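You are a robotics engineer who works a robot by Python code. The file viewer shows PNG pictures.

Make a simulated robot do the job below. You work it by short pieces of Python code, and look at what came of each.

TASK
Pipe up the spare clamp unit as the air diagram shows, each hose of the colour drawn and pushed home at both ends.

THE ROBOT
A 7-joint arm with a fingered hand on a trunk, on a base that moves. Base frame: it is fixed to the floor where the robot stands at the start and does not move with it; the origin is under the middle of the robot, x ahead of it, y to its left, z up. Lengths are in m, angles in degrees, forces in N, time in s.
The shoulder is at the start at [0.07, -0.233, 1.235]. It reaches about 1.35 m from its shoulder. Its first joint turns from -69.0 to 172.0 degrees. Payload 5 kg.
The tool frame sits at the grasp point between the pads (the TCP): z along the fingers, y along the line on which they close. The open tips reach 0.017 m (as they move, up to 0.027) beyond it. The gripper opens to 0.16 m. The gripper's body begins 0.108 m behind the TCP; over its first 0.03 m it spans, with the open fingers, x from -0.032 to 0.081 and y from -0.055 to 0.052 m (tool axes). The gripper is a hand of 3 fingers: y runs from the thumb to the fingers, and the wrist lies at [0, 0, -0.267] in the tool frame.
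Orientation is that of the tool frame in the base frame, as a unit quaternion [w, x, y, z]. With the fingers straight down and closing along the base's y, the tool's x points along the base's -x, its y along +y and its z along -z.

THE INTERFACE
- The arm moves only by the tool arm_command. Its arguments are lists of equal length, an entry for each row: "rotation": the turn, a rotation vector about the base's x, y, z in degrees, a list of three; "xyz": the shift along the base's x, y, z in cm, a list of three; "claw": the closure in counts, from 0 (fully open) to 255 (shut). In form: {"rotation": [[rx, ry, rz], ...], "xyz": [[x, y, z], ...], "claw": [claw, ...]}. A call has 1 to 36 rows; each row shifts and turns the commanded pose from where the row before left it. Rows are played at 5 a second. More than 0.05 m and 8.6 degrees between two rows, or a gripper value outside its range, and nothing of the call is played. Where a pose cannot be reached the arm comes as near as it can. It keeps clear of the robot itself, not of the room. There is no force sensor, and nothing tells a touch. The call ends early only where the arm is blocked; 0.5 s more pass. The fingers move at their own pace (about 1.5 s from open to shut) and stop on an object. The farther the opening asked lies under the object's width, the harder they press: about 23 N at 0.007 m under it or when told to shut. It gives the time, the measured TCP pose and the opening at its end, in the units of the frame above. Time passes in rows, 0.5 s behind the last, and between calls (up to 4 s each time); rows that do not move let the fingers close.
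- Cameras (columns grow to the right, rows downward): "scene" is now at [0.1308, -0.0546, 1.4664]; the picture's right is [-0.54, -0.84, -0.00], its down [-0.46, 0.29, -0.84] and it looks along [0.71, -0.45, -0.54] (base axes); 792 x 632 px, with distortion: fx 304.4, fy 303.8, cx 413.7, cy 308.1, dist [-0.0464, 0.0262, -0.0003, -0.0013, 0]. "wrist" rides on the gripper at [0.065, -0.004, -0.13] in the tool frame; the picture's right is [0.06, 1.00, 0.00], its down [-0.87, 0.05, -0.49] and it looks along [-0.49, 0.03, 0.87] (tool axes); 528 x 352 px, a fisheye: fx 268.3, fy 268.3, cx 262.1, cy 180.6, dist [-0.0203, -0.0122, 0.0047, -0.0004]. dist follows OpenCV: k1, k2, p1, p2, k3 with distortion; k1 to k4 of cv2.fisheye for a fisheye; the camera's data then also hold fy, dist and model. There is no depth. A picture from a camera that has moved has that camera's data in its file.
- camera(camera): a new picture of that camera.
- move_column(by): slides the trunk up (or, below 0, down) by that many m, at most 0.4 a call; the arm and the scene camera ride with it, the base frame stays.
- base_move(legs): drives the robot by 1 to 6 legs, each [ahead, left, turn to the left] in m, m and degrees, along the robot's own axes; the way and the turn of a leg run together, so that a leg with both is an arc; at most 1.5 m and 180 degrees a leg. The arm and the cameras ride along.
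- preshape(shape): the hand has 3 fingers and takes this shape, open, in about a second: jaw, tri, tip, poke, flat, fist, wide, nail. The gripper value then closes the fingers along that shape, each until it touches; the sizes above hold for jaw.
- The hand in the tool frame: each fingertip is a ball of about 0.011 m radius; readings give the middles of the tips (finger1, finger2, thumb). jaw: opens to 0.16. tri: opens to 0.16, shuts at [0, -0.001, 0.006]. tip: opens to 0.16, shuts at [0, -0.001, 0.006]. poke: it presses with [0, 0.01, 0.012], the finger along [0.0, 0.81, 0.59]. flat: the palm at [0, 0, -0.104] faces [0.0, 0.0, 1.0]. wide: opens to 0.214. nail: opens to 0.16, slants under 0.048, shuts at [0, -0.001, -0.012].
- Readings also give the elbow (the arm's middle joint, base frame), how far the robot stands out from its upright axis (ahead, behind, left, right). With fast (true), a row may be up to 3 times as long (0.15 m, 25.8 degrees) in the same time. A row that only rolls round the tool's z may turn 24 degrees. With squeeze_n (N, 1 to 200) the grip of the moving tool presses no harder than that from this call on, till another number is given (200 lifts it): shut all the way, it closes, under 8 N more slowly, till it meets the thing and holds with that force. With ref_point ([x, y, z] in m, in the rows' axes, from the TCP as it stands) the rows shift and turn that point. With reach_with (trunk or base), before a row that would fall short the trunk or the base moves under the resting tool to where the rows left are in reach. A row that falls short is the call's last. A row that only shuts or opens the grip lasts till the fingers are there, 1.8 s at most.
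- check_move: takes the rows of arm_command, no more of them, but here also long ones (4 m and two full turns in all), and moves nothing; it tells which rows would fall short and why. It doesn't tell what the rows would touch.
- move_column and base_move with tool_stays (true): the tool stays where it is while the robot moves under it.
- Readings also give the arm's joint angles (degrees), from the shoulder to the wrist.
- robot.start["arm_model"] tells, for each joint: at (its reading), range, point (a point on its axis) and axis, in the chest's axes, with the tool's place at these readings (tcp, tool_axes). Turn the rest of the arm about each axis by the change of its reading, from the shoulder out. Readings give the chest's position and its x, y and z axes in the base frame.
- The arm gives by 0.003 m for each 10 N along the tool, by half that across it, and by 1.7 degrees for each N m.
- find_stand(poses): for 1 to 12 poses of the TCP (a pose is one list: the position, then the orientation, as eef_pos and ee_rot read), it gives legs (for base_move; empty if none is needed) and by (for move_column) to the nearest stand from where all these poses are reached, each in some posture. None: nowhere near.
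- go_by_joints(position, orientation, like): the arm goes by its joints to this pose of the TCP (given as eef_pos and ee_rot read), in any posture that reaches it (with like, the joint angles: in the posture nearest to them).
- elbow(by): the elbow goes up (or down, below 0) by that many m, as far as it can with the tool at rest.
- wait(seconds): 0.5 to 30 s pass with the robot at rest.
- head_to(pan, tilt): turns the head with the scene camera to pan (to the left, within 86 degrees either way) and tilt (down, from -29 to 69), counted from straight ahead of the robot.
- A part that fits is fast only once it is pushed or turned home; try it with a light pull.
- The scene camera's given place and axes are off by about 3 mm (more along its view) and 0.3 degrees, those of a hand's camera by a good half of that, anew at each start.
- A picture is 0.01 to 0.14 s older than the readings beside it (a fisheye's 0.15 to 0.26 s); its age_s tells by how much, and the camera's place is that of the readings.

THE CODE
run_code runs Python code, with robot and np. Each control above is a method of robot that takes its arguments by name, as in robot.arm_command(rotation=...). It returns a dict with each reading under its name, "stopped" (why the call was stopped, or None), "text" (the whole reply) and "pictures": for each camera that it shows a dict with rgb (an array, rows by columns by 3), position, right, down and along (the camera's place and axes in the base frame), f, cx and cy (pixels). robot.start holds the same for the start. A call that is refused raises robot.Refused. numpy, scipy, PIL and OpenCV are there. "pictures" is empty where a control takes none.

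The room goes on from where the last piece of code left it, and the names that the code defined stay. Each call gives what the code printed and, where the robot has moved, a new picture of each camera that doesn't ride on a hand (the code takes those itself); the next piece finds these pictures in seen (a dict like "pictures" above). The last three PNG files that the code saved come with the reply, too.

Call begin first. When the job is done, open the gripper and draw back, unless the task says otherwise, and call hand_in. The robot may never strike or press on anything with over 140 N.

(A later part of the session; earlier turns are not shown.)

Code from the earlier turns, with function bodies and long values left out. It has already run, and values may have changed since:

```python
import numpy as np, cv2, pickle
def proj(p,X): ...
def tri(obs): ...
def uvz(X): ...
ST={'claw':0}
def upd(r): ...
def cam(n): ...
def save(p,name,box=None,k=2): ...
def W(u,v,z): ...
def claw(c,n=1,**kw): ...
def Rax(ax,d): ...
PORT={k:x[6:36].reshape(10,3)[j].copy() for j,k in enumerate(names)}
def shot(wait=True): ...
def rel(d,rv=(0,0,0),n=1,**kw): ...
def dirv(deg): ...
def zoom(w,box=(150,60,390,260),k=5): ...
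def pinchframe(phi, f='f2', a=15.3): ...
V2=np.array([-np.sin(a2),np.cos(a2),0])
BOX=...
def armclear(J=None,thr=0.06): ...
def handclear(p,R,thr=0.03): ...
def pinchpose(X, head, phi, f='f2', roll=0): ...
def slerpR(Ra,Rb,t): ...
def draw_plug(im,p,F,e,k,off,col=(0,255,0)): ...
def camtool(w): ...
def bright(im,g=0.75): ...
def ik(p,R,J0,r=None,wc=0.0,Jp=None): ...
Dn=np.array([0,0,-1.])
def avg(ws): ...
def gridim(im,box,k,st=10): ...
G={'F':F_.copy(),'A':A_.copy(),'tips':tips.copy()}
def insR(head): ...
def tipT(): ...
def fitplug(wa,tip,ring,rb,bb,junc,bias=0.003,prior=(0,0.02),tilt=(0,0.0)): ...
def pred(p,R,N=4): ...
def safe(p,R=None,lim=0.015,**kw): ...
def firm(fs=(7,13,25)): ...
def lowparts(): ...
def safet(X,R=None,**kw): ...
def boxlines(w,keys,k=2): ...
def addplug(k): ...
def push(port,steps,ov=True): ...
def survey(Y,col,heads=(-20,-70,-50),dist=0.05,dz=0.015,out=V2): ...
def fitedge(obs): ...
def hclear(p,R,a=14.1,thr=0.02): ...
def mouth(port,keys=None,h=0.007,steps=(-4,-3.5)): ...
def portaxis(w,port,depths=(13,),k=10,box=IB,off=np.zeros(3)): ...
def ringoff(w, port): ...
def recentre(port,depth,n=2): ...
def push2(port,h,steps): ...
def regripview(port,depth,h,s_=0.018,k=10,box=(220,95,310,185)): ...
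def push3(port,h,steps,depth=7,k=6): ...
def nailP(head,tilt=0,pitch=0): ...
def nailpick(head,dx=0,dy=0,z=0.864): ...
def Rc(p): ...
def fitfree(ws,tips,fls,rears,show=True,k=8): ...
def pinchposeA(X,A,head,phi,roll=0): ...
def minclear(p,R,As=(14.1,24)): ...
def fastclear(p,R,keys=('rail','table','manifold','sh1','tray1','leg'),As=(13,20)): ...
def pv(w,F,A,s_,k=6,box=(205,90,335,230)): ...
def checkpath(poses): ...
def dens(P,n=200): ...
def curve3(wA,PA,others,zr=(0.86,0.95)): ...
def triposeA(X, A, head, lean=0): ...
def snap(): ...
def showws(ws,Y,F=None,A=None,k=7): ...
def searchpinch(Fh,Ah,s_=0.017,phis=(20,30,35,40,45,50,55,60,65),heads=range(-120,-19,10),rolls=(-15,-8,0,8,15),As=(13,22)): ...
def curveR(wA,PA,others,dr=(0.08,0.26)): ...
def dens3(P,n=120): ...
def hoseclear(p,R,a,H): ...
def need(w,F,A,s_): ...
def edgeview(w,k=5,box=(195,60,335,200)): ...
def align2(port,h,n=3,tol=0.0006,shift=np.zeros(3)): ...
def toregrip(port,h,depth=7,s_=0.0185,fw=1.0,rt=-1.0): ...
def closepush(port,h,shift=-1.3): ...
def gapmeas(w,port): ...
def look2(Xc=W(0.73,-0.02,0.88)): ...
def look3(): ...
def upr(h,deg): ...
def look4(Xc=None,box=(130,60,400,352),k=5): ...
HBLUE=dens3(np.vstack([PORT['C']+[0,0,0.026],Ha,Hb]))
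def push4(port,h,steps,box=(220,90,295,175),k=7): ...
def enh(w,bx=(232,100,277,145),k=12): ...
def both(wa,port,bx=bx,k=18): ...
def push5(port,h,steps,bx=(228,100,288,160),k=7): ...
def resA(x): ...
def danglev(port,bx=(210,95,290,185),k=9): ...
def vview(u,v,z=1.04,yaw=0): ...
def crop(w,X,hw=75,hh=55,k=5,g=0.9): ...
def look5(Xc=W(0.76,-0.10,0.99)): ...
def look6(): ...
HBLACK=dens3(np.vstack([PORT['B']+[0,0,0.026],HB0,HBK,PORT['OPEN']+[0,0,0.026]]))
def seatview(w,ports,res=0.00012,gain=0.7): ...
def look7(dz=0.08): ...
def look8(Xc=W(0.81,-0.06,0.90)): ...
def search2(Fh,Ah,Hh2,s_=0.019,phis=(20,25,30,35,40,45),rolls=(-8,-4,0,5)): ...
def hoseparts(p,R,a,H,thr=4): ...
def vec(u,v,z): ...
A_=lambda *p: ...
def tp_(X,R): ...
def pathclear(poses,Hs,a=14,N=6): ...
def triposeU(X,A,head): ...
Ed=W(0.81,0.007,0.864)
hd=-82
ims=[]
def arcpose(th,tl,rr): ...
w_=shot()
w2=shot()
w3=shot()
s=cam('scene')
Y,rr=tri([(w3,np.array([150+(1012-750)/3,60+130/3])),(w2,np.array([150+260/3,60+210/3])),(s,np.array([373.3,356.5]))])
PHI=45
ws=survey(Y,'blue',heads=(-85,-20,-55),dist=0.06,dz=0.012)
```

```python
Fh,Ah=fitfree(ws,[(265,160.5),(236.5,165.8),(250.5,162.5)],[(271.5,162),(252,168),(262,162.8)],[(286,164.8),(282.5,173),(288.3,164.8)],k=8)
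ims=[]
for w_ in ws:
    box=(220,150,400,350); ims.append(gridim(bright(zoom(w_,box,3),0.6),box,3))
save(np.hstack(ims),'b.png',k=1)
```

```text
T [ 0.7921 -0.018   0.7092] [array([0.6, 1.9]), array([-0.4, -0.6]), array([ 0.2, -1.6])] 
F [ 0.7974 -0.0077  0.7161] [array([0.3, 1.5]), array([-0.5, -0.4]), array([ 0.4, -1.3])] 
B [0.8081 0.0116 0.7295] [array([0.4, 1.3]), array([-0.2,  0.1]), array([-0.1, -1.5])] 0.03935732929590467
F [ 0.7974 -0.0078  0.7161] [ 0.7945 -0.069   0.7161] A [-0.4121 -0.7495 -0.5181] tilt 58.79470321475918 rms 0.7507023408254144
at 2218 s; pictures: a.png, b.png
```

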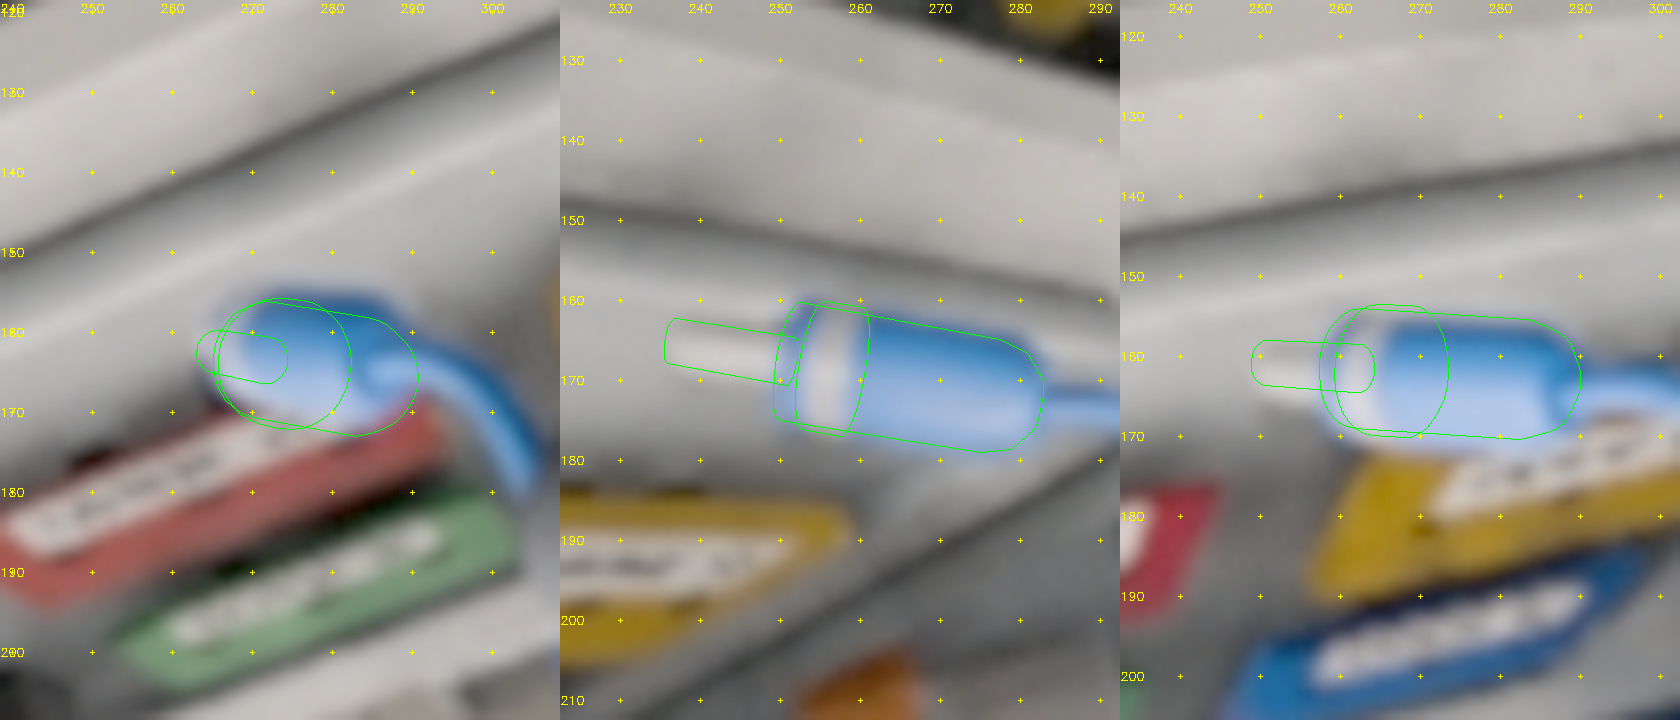

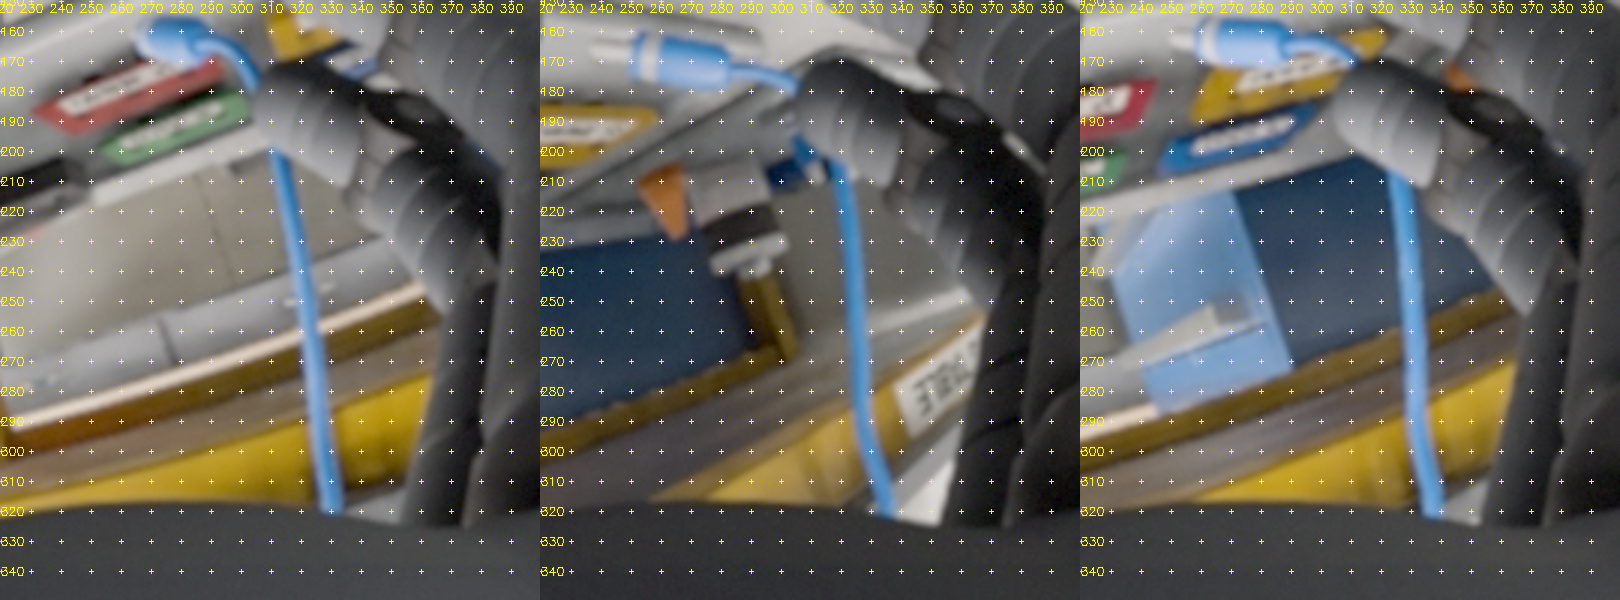

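```python
Q0=A_((287,164.5),(293,165),(298,169),(302,175),(305,181),(309,192),(313,205),(317,225),(321,248),(324,270),(327,292),(331,319))
Q1=A_((283,173),(292,174),(300,177),(306,180),(312,187),(317,197),(321,210),(324,230),(326,255),(327,278),(329,295),(336,320))
Q2=A_((289,164.8),(296,163.5),(304,165.5),(311,170),(318,178),(323,192),(326,210),(329,232),(331,260),(332,285),(334,303),(338,320))
Hh=curveR(ws[0],Q0,[(ws[1],Q1),(ws[2],Q2)]); Hh2=dens3(Hh)
def pinchposeB(X,A,psi,phi,roll=0):
    c_,e_,l_,n_=pinchframe(phi,'f1'); N=-np.array(A); E=np.array([0,0,1.]); E=E-N*(E@N); E/=np.linalg.norm(E); E=Rax(N,psi)@E
    R=np.stack([E,np.cross(N,E),N],1)@np.stack([e_,np.cross(n_,e_),n_],1).T
    R=Rax(E,roll)@R
    return X-R@c_,R
J0=np.array(ST['r']['joint angles'])
for psi in range(-40,121,20):
    p_,R_=pinchposeB(Fh-Ah*0.019,Ah,psi,27,-6); J=J0.copy()
    for t in (0.25,0.5,0.75,1): J,er=ik(ST['p']+(p_-ST['p'])*t,slerpR(ST['R'],R_,t),J)
    print(psi,uvz(R_[:,2]).round(2),'o %.1f'%fastclear(p_,R_,('rail','table','sh1','tray1'),(13,22,32)),[hoseclear(p_,R_,a,Hh2) for a in (32,22)],J.round(0),np.round(er,4))
```

```text
[287.  164.5] [0.809  0.0118 0.7286] 3.1
[293. 165.] [0.8131 0.0145 0.7316] 0.9
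[298. 169.] [0.8151 0.0219 0.7382] 0.9
[302. 175.] [0.816  0.0263 0.7447] 0.7
[305. 181.] [0.8164 0.028  0.7499] 0.3
[309. 192.] [0.8162 0.0286 0.7581] 0.2
[313. 205.] [0.8156 0.0279 0.7672] 0.9
[317. 225.] [0.8136 0.0256 0.7804] 0.9
[321. 248.] [0.811  0.0224 0.7958] 0.9
[324. 270.] [0.808  0.019  0.8109] 0.7
[327. 292.] [0.8051 0.0159 0.8269] 1.1
[331. 319.] [0.8018 0.0153 0.8472] 1.2
-40 [-0.74 -0.64 -0.2 ] o 16.8 [(np.float64(3.2), 'f2dj'), (np.float64(0.7), 'f2dj')] [ -7. -13. -34.  95.  84.   2. -39.] 0.0002
-20 [-0.66 -0.74 -0.12] o 19.7 [(np.float64(13.6), 'f2dj'), (np.float64(7.0), 'f2dj')] [ -6.  -4. -42.  96.  84.   0. -53.] 0.0002
0 [-0.54 -0.84 -0.07] o 28.9 [(np.float64(20.4), 'f1tip'), (np.float64(11.9), 'f1tip')] [ -5.   5. -50.  98.  84.  -4. -67.] 0.0001
20 [-0.4  -0.91 -0.08] o 25.0 [(np.float64(20.0), 'f1tip'), (np.float64(11.5), 'f1tip')] [ -4.  12. -54. 103.  80.  -8. -82.] 0.0001
40 [-0.25 -0.96 -0.13] o 18.8 [(np.float64(20.0), 'f1tip'), (np.float64(11.4), 'f1tip')] [ -4.  19. -57. 108.  74. -14. -97.] 0.0001
60 [-0.12 -0.97 -0.22] o 15.9 [(np.float64(20.1), 'f1tip'), (np.float64(11.2), 'f1tip')] [  -1.   26.  -62.  112.   71.  -23. -110.] 0.0001
80 [-0.02 -0.94 -0.34] o 14.6 [(np.float64(20.2), 'f1tip'), (np.float64(11.3), 'f1tip')] [   6.   33.  -70.  117.   70.  -35. -123.] 0.0012
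100 [ 0.04 -0.88 -0.47] o 17.9 [(np.float64(13.5), 'tmj'), (np.float64(10.5), 'tdj')] [  18.   39.  -82.  120.   71.  -49. -133.] 0.0037
120 [ 0.05 -0.8  -0.6 ] o 2.5 [(np.float64(0.3), 'tmj'), (np.float64(-0.7), 'tprox')] [  31.   42.  -94.  122.   69.  -64. -141.] 0.0054
at 2218 s; pictures: none, as the robot has not moved
```

```python
PHI=27; c,e,l,n=pinchframe(PHI,'f1')
pP,RP=pinchposeB(Fh-Ah*0.019,Ah,35,PHI,-6)
pre=pP-RP[:,2]*0.06; mid=ST['p']+V2*0.02
poses=[(mid,ST['R']),(pre,RP),(pP-RP[:,2]*0.02,RP),(pP,RP)]
print(checkpath(poses),pathclear(poses,[Hh2],a=32))
safe(*poses[0]); safe(pre,RP,step=0.015,astep=5,claw=185); w0=shot()
safe(pP-RP[:,2]*0.02,RP,step=0.008,claw=192); w1=shot()
save(np.hstack([pv(w0,Fh,Ah,0.019),pv(w1,Fh,Ah,0.019)]),'a.png',k=1)
```

```text
every row is in reach [(np.float64(13.2), 'f2nail'), (np.float64(17.1), 'f2nail'), (np.float64(17.4), 'f2tip'), (np.float64(18.1), 'f1tip')]
at [ 0.7412 -0.2147  0.7426] err mm [ 0.  -0.1  0.2] deg 0.0 w 0.0494 J [9.0, 59.9, -51.2, 129.8, -15.8, -40.8, -2.4]
at [ 0.793  -0.2402  0.7399] err mm [ 0.4 -0.4 -0.5] deg 0.2 w 0.0445 J [-14.1, 12.5, -50.5, 110.6, 69.9, -3.9, -97.8]
at [ 0.7679 -0.2711  0.7354] err mm [-0.  -0.2 -0.6] deg 0.6 w 0.0397 J [-11.5, 12.7, -48.5, 108.4, 68.1, -5.9, -96.6]
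need (tool x,y,z) [-0.6 -3.  59.2]
need (tool x,y,z) [ 1.  -0.2 19.9]
at 2224 s; pictures: scene, a.png
```

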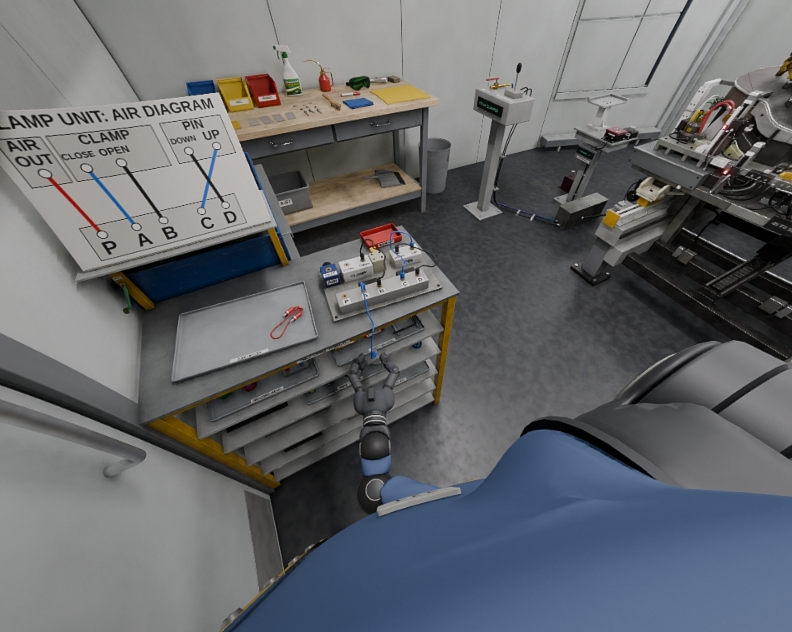

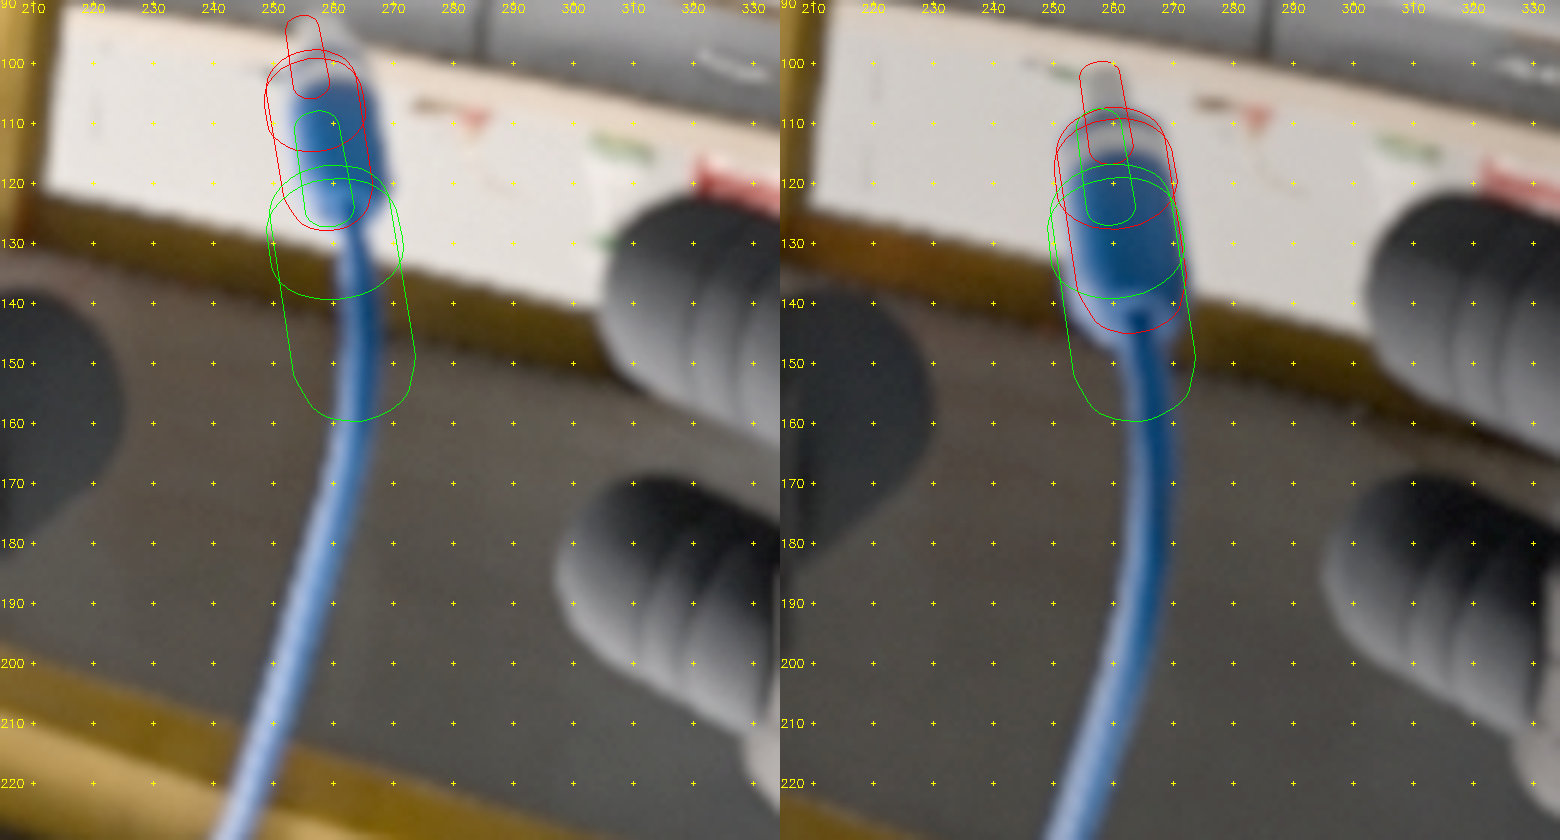

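```python
d=need(w1,Fh,Ah,0.019); rel(d,n=4); w1=shot(); d=need(w1,Fh,Ah,0.019); print((d*1e3).round(1))
if np.linalg.norm(d)>0.0008: rel(d); w1=shot()
im1=pv(w1,Fh,Ah,0.019)
claw(220,squeeze_n=4); w2=shot(); im2=pv(w2,Fh,Ah,0.019)
save(np.hstack([im1,im2]),'a.png',k=1)
```

```text
[ 0.8 -1.1  0.3]
need (tool x,y,z) [-1.1 -1.  -0.6]
claw 220 w 0.0219 [[0.0142, 0.0207, 0.0063], [-0.0148, 0.0213, 0.0066], [-0.0002, -0.0206, 0.0038]]
need (tool x,y,z) [-1.1 -1.  -0.6]
at 2228 s; pictures: scene, a.png
```

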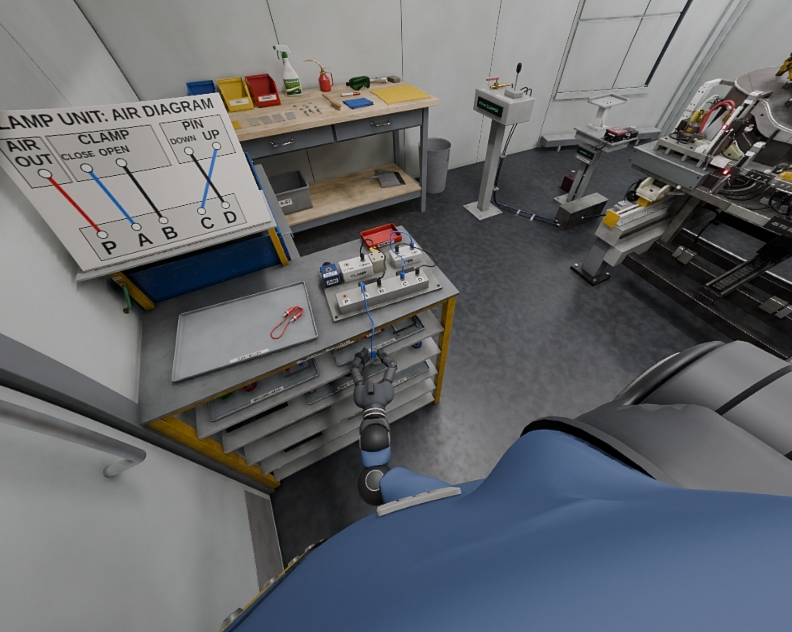

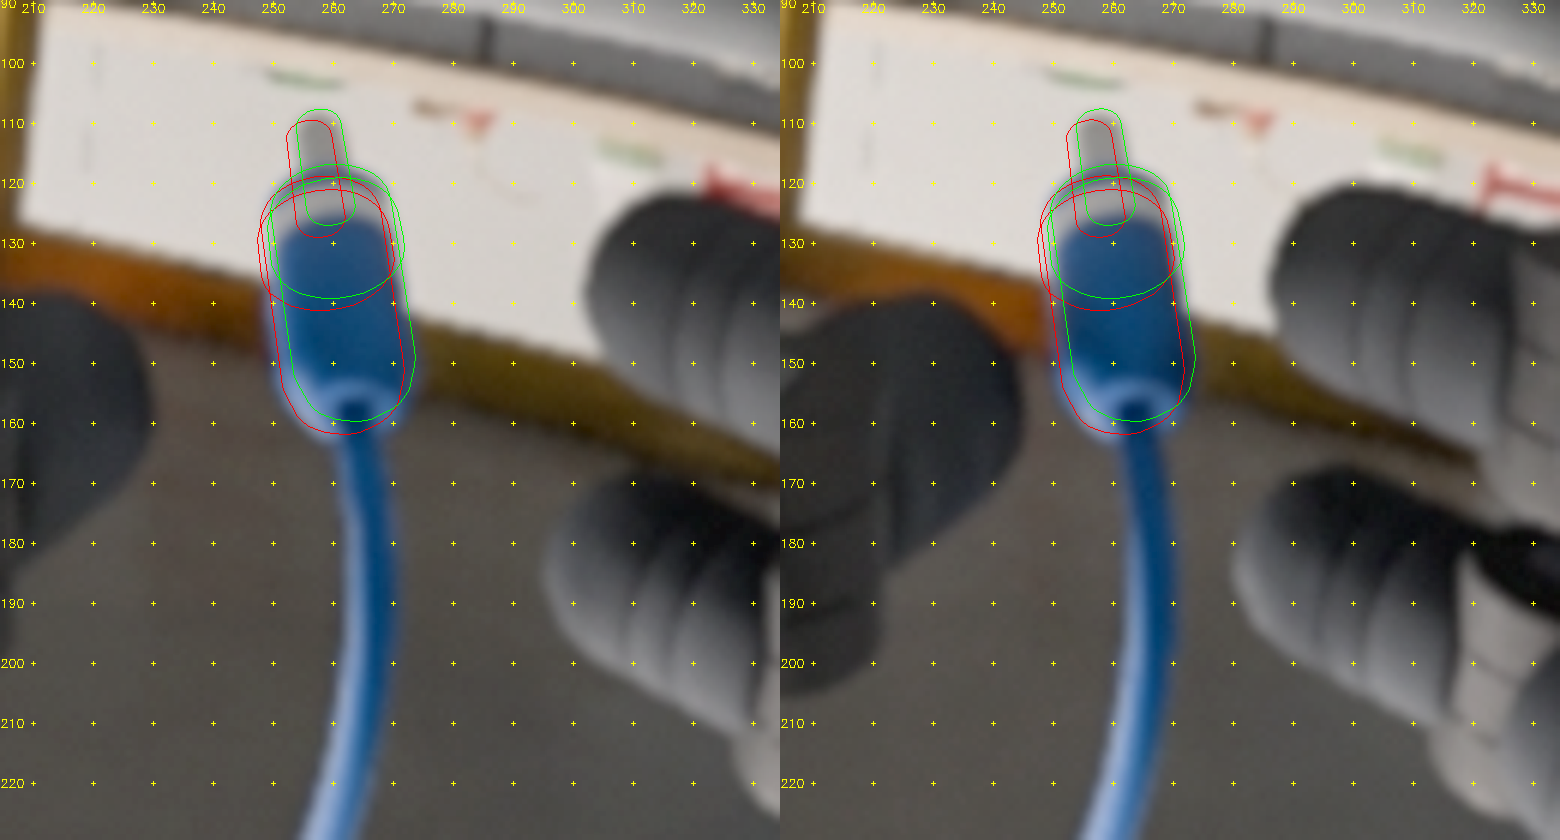

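```python
rel(-ST['R'][:,0]*0.0004-ST['R'][:,1]*0.0004)
claw(228,squeeze_n=4); w1=shot(); im1=pv(w1,Fh,Ah,0.019)
claw(255,n=4,squeeze_n=4); claw(255,n=2,squeeze_n=7); w2=shot(); im2=pv(w2,Fh,Ah,0.019)
save(np.hstack([im1,im2]),'a.png',k=1)
```

```text
claw 228 w 0.0174 [[0.0143, 0.0175, 0.006], [-0.0154, 0.0183, 0.0058], [-0.0001, -0.0197, 0.0041]]
need (tool x,y,z) [-1.2 -0.8  0.4]
claw 255 w 0.006 [[0.0148, 0.013, 0.0067], [-0.0148, 0.0069, 0.0065], [-0.0002, -0.0151, 0.0045]]
claw 255 w 0.0035 [[0.0161, 0.014, 0.0052], [-0.0148, 0.0025, 0.0033], [-0.0006, -0.013, 0.0033]]
need (tool x,y,z) [-1.1 -0.8  0.5]
at 2233 s; pictures: scene, a.png
```

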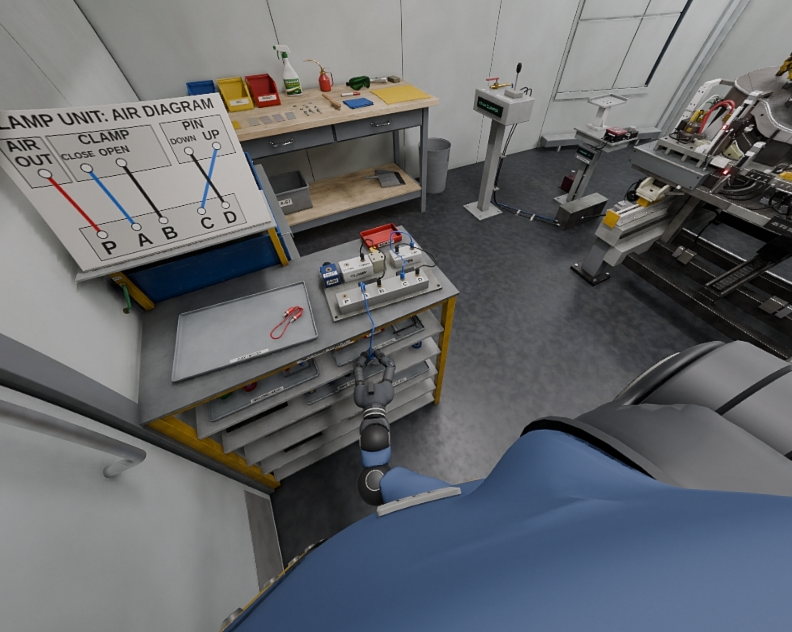

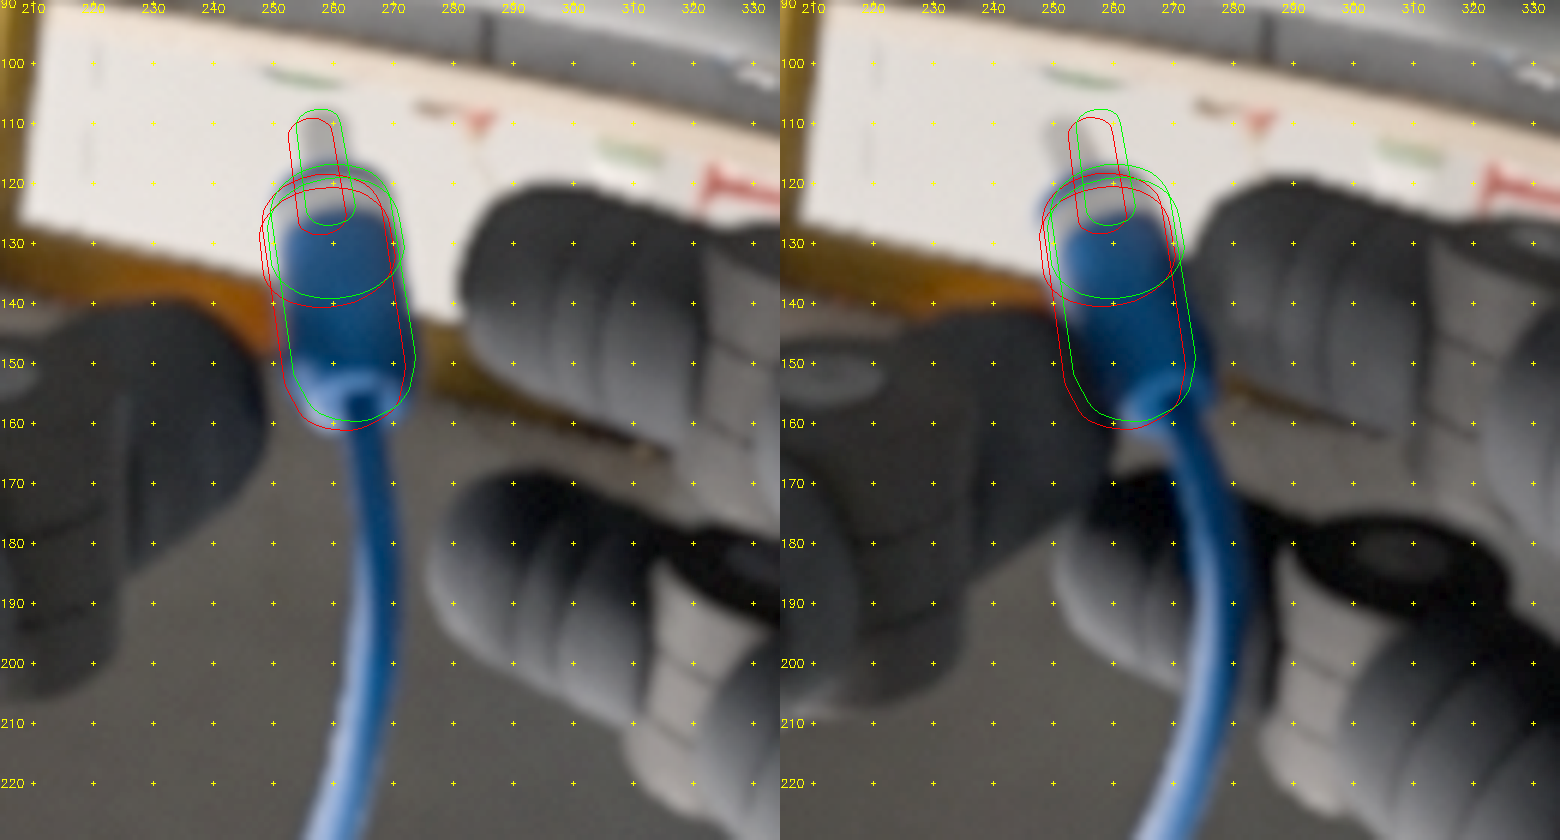

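```python
claw(255,n=2,squeeze_n=11)
rel(V2*0.04+[0,0,0.018],n=6)
for sq in (15,20,26): claw(255,n=2,squeeze_n=sq)
w2=shot(); box=(215,85,315,215); save(gridim(bright(zoom(w2,box,7),0.7),box,7),'a.png',k=1)
Ra=pinchpose(Y,-55,45,'f1')[1]; Rb=pinchpose(Y,-45,38,'f1')[1]
poses=[(W(0.81,0.07,0.79),Ra),(W(0.81,0.07,0.85),Rb),(W(0.81,0.065,0.925),Rb),(W(0.81,0.04,0.97),Rb),(W(0.82,-0.01,0.99),Rb)]
print(uvz(ST['p']),checkpath(poses),pathclear(poses,[HBLACK]))
```

```text
claw 255 w 0.0033 [[0.0161, 0.014, 0.0052], [-0.0151, 0.0017, 0.0038], [-0.0006, -0.013, 0.0033]]
claw 255 w 0.002 [[0.0161, 0.014, 0.0052], [-0.0147, 0.0007, 0.0029], [-0.0002, -0.0126, 0.0038]]
claw 255 w 0.0015 [[0.0151, 0.0138, 0.0071], [-0.0156, -0.0003, 0.0035], [-0.0001, -0.0104, 0.0033]]
claw 255 w 0.0004 [[0.0151, 0.0138, 0.0071], [-0.0156, -0.0003, 0.0035], [-0.0001, -0.0104, 0.0033]]
[0.8047 0.0498 0.7514] every row is in reach [(99,), (99,), (99,), (np.float64(85.7), 'tmj'), (np.float64(51.0), 'tmj')]
at 2238 s; pictures: scene, a.png
```

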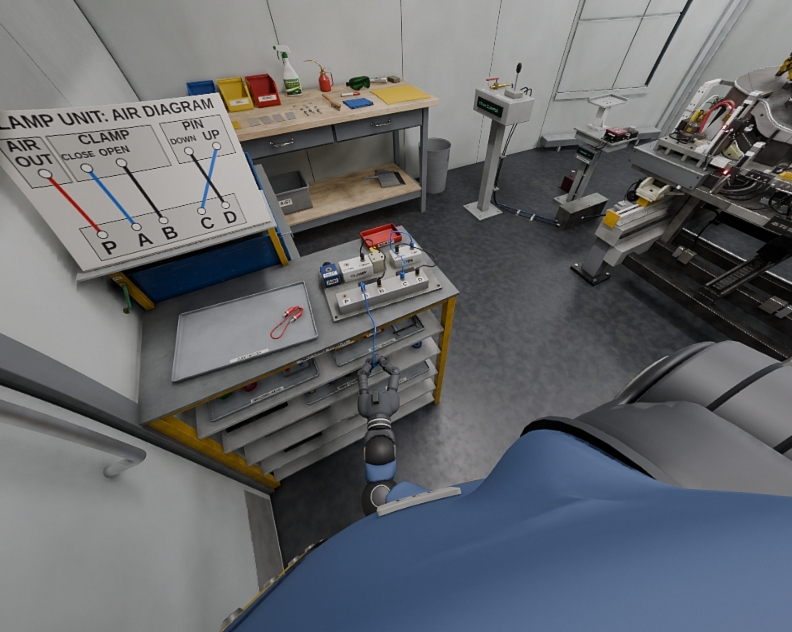

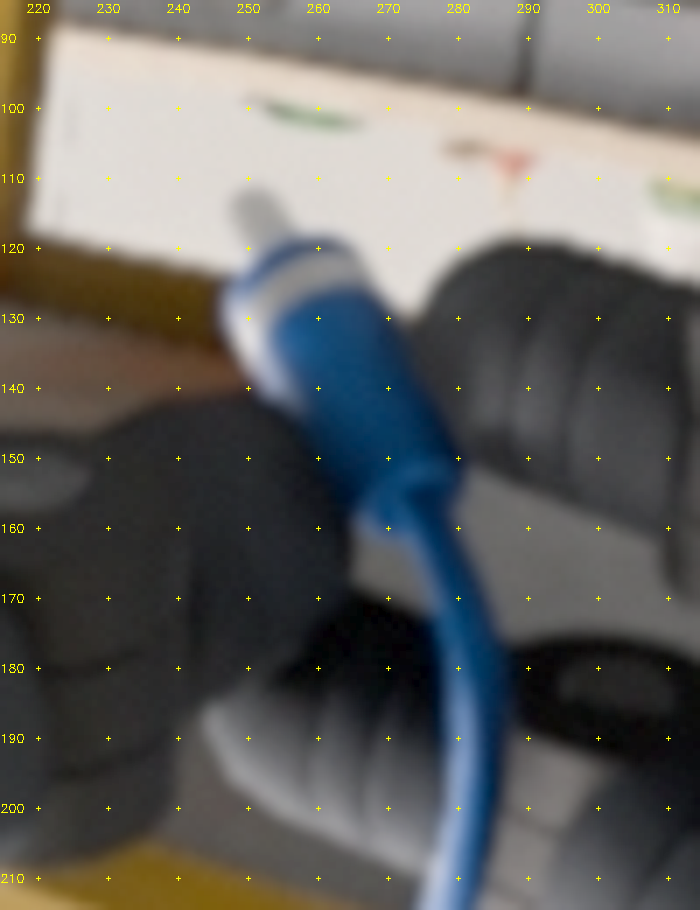

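```python
for p_,R_ in poses[:3]: safe(p_,R_,step=0.015,astep=5)
w1=shot()
for p_,R_ in poses[3:]: safe(p_,R_,step=0.015,astep=5)
r=upd(robot.elbow(by=0.3)); print(r['joint angles'],r['elbow'],armclear(thr=0.1))
w2=shot(); save(np.hstack([bright(w_['rgb'],0.8) for w_ in (w1,w2)]),'b.png',k=1.6)
wa=avg([shot() for i in range(3)]); box=(235,100,295,170); k=14
a=zoom(wa,box,k).astype(float); a=np.clip((a-40)*1.35,0,255).astype(np.uint8)
save(gridim(a,box,k),'a.png',k=1); print(wa['tips'])
```

```text
at [ 0.78   -0.2308  0.7894] err mm [ 0.7  0.9 -0.6] deg 0.3 w 0.0003 J [8.5, 53.8, -44.1, 134.2, -27.3, -48.8, 3.5]
at [ 0.7797 -0.233   0.8521] err mm [ 0.4 -1.3  2.1] deg 0.4 w 0.0003 J [27.6, 54.7, -46.7, 136.8, -60.0, -39.5, 29.5]
at [ 0.7767 -0.2349  0.9246] err mm [-0.8  1.5 -0.4] deg 0.4 w 0.0003 J [37.5, 54.5, -46.5, 141.7, -71.3, -35.7, 44.5]
at [ 0.7681 -0.2618  0.9709] err mm [-0.2 -2.2  0.9] deg 0.4 w 0.0003 J [50.8, 55.9, -53.6, 140.8, -71.8, -29.2, 50.5]
at [ 0.76   -0.3078  0.9902] err mm [0.7 2.  0.2] deg 0.3 w 0.0003 J [56.9, 54.1, -57.0, 136.0, -71.2, -26.9, 50.0]
[113.9, 51.0, -131.1, 136.5, -30.1, -24.2, 53.9] [0.3286, 0.0782, 1.4696] {}
[[ 0.0151  0.0138  0.0071]
 [-0.0152 -0.0009  0.0022]
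 [-0.0001 -0.0104  0.0033]]
at 2253 s; pictures: scene, b.png, a.png
```

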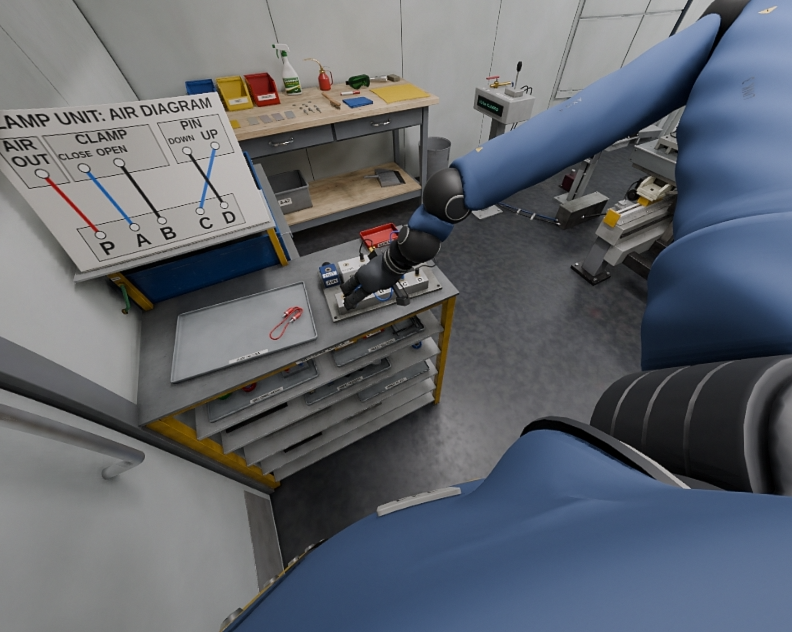

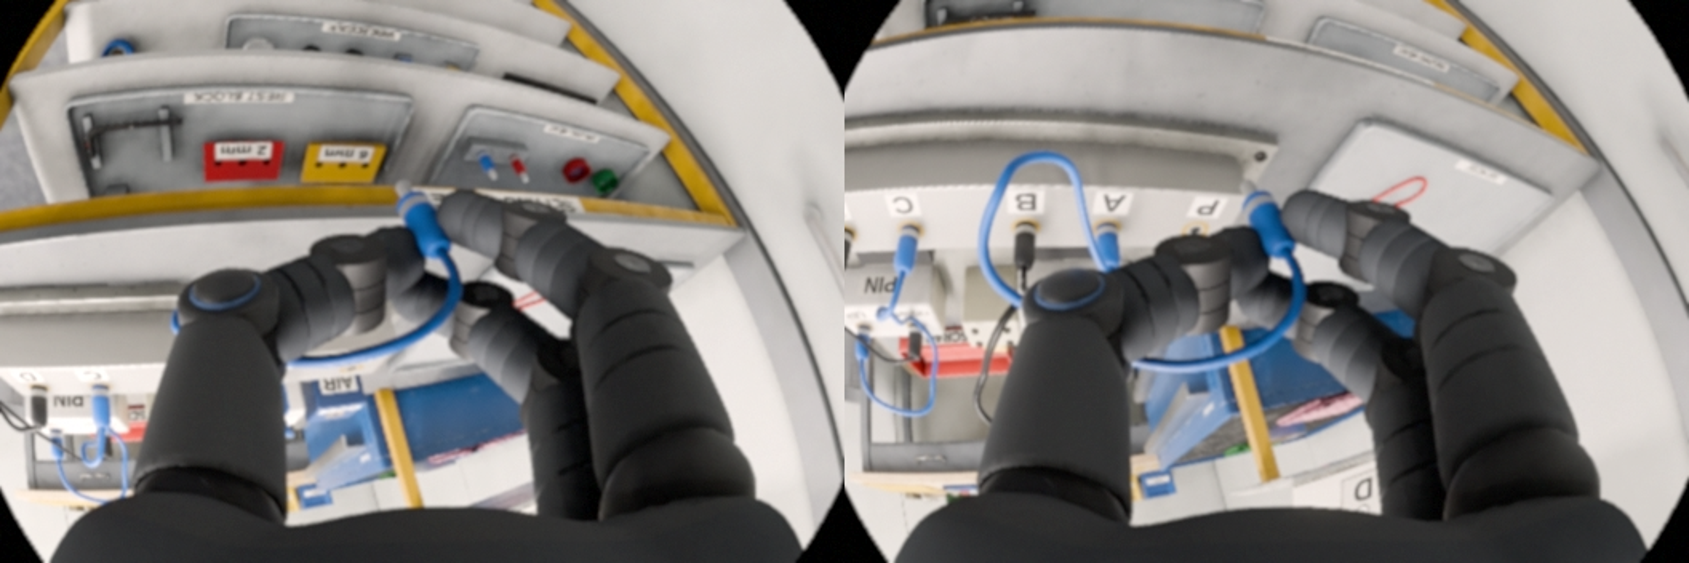

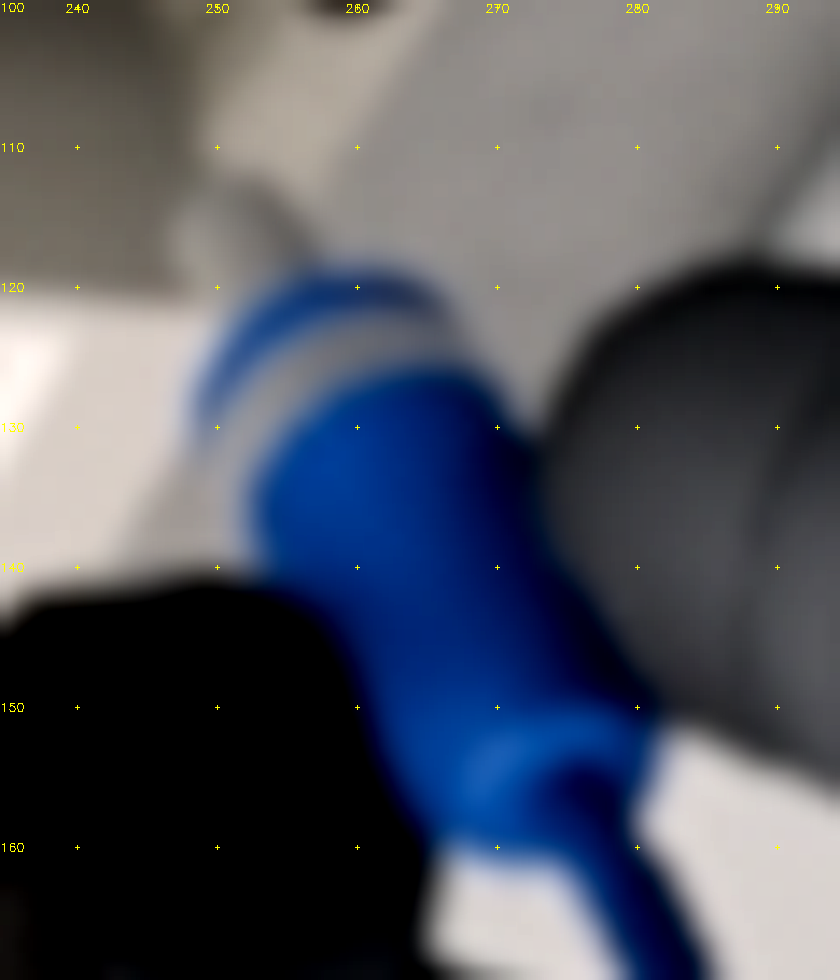

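```python
fitplug(wa,A_((247.6,116),(249,113),(251.5,112),(254,113)),A_((248,129),(249.7,124.5),(253,120.5),(257,118.5),(261,118.2),(265,119.7)),A_((250,129.5),(252.5,125.5),(256.5,122.7),(260.5,121.6),(264.5,122)),A_((252.5,134),(255,129.8),(258.5,127),(262.5,125.6),(266.5,125.6)),np.array([274.8,155.6]),bias=0,prior=(0,2.0))
print('lean',np.degrees(np.arccos(G['A'][2])))
im=bright(zoom(wa,box,k),0.7); tp,tR=camtool(wa); draw_plug(im,wa,tp+tR@G['F'],tR@G['A'],k,box[:2]); save(im,'a.png',k=1)
for h in (20,35,50,65,80):
    R_=insR(h); p_=PORT['CLOSE']-R_@tipT()+[0,0,-0.013]
    print(h,uvz(R_[:,2]).round(2),handclear(p_,R_,0.02),hoseclear(p_,R_,14,HBLACK),hoseclear(p_+[0,0,0.04],R_,14,HBLACK),hoseclear(p_+[0,0,0.012],R_,30,HBLACK))
h=55
poses=[(W(0.795,-0.04,1.075),upr(-45,5)),(W(0.77,-0.085,1.10),upr(-20,5)),(W(0.765,-0.135,1.095),insR(20)),(W(0.785,-0.19,1.06),insR(50)),tp_(PORT['CLOSE']+[0,0,0.06],insR(h)),tp_(PORT['CLOSE']+[0,0,-0.015],insR(h))]
print(checkpath(poses),pathclear(poses,[HBLACK,HBLUE])); J=np.array(ST['r']['joint angles'])
for p_,R_ in poses: J,er=ik(p_,R_,J); print(J.round(0),armclear(J,0.07))
```

```text
de,dl,s,tilt_l,tilt_e [-0.01  1.29 18.78  1.72 -9.21] rms 0.49 F [ 0.0144 -0.0044  0.0214] A [ 0.3335 -0.3831  0.8614]
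lean 30.525286986274704
20 [ 0.39  0.32 -0.86] {'clamp': (0.0, 'tnail')} (np.float64(22.0), 'f1prox') (np.float64(35.7), 'f1dj') (np.float64(29.7), 'f1prox')
35 [ 0.3   0.41 -0.86] {'clamp': (0.0, 'tnail'), 'air': (0.017, 'tnail')} (np.float64(17.9), 'f1mj') (np.float64(32.2), 'f1dj') (np.float64(23.6), 'f1mj')
50 [ 0.18  0.47 -0.86] {'clamp': (0.0, 'tnail'), 'air': (0.013, 'tnail')} (np.float64(13.4), 'f1mj') (np.float64(27.7), 'f1dj') (np.float64(17.4), 'f1mj')
65 [ 0.05  0.51 -0.86] {'clamp': (0.0, 'tnail'), 'plOPEN': (0.014, 'f1dj'), 'air': (0.012, 'tnail')} (np.float64(9.2), 'f1mj') (np.float64(21.8), 'f1dj') (np.float64(11.1), 'f1dj')
80 [-0.08  0.5  -0.86] {'clamp': (0.0, 'tnail'), 'plOPEN': (0.011, 'f1dj'), 'air': (0.012, 'ttip')} (np.float64(9.9), 'f1dj') (np.float64(21.5), 'f1dj') (np.float64(2.0), 'f1dj')
every row is in reach [(np.float64(55.7), 'tmj'), (np.float64(86.7), 'tnail'), (np.float64(77.5), 'tnail'), (np.float64(54.5), 'f1nail'), (np.float64(39.5), 'f1dj'), (np.float64(10.2), 'f1mj')]
[ 122.   49. -124.  126.  -46.    6.   62.] {}
[ 124.   47. -127.  114.  -46.   25.   32.] {}
[ 124.   32. -140.   94.  -42.   54.  -11.] {}
[ 118.   13. -147.   75.  -54.   68.  -53.] {}
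[ 111.    8. -147.   65.  -62.   70.  -65.] {}
[ 106.    8. -146.   63.  -60.   66.  -64.] {}
at 2253 s; pictures: scene, a.png
```

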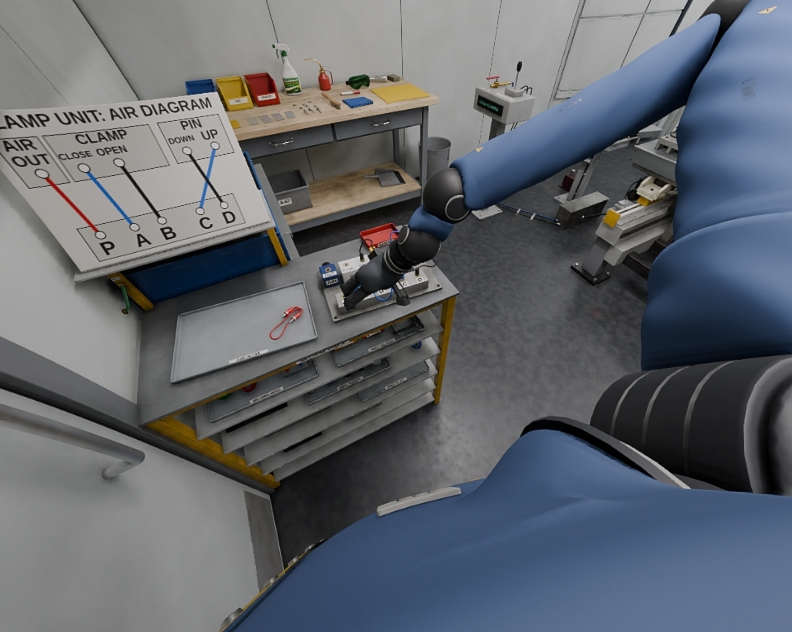

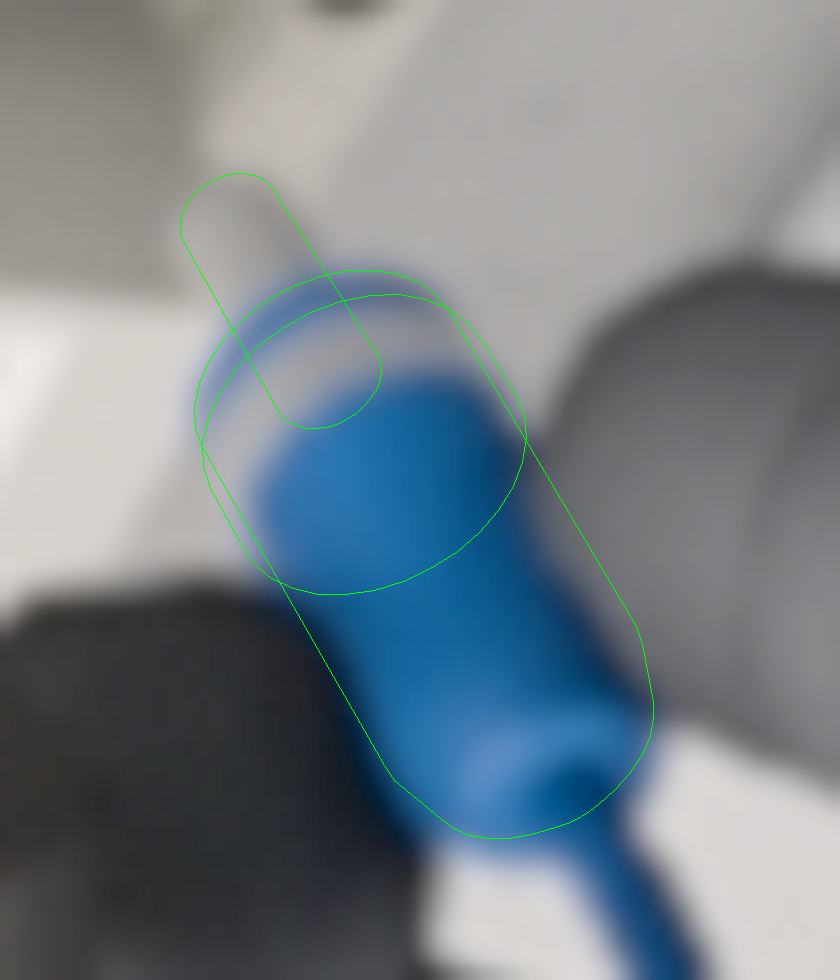

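```python
print(BOX['clamp'][1:],BOX['manifold'][1:])
ims=[]
for p_,R_ in poses[:3]:
    safe(p_,R_,step=0.012,astep=5); w=shot(); ims.append(bright(w['rgb'],0.85))
save(np.hstack(ims),'a.png',k=1.1)
s=cam('scene'); q=proj(s,W(0.78,-0.1,1.0)).astype(int); save(bright(zoom(s,(q[0]-70,q[1]-70,q[0]+70,q[1]+60),6),0.8),'b.png',k=1)
```

```text
([0.665, -0.243, 0.86], [0.826, -0.183, 0.917]) ([0.588, -0.117, 0.86], [0.862, -0.063, 0.908])
at [ 0.7274 -0.3289  1.0742] err mm [ 2.4 -0.3 -0.8] deg 0.1 w 0.0003 J [119.8, 50.0, -120.3, 127.2, -48.4, 4.8, 63.1]
at [ 0.6846 -0.3594  1.1002] err mm [-0.7  1.9  0.2] deg 0.4 w 0.0003 J [121.0, 48.6, -121.7, 114.5, -50.0, 24.3, 31.6]
at [ 0.6624 -0.4081  1.0943] err mm [ 0.1 -2.1 -0.7] deg 0.6 w 0.0003 J [118.2, 36.2, -126.9, 93.5, -56.3, 49.6, -17.0]
at 2260 s; pictures: scene, a.png, b.png
```

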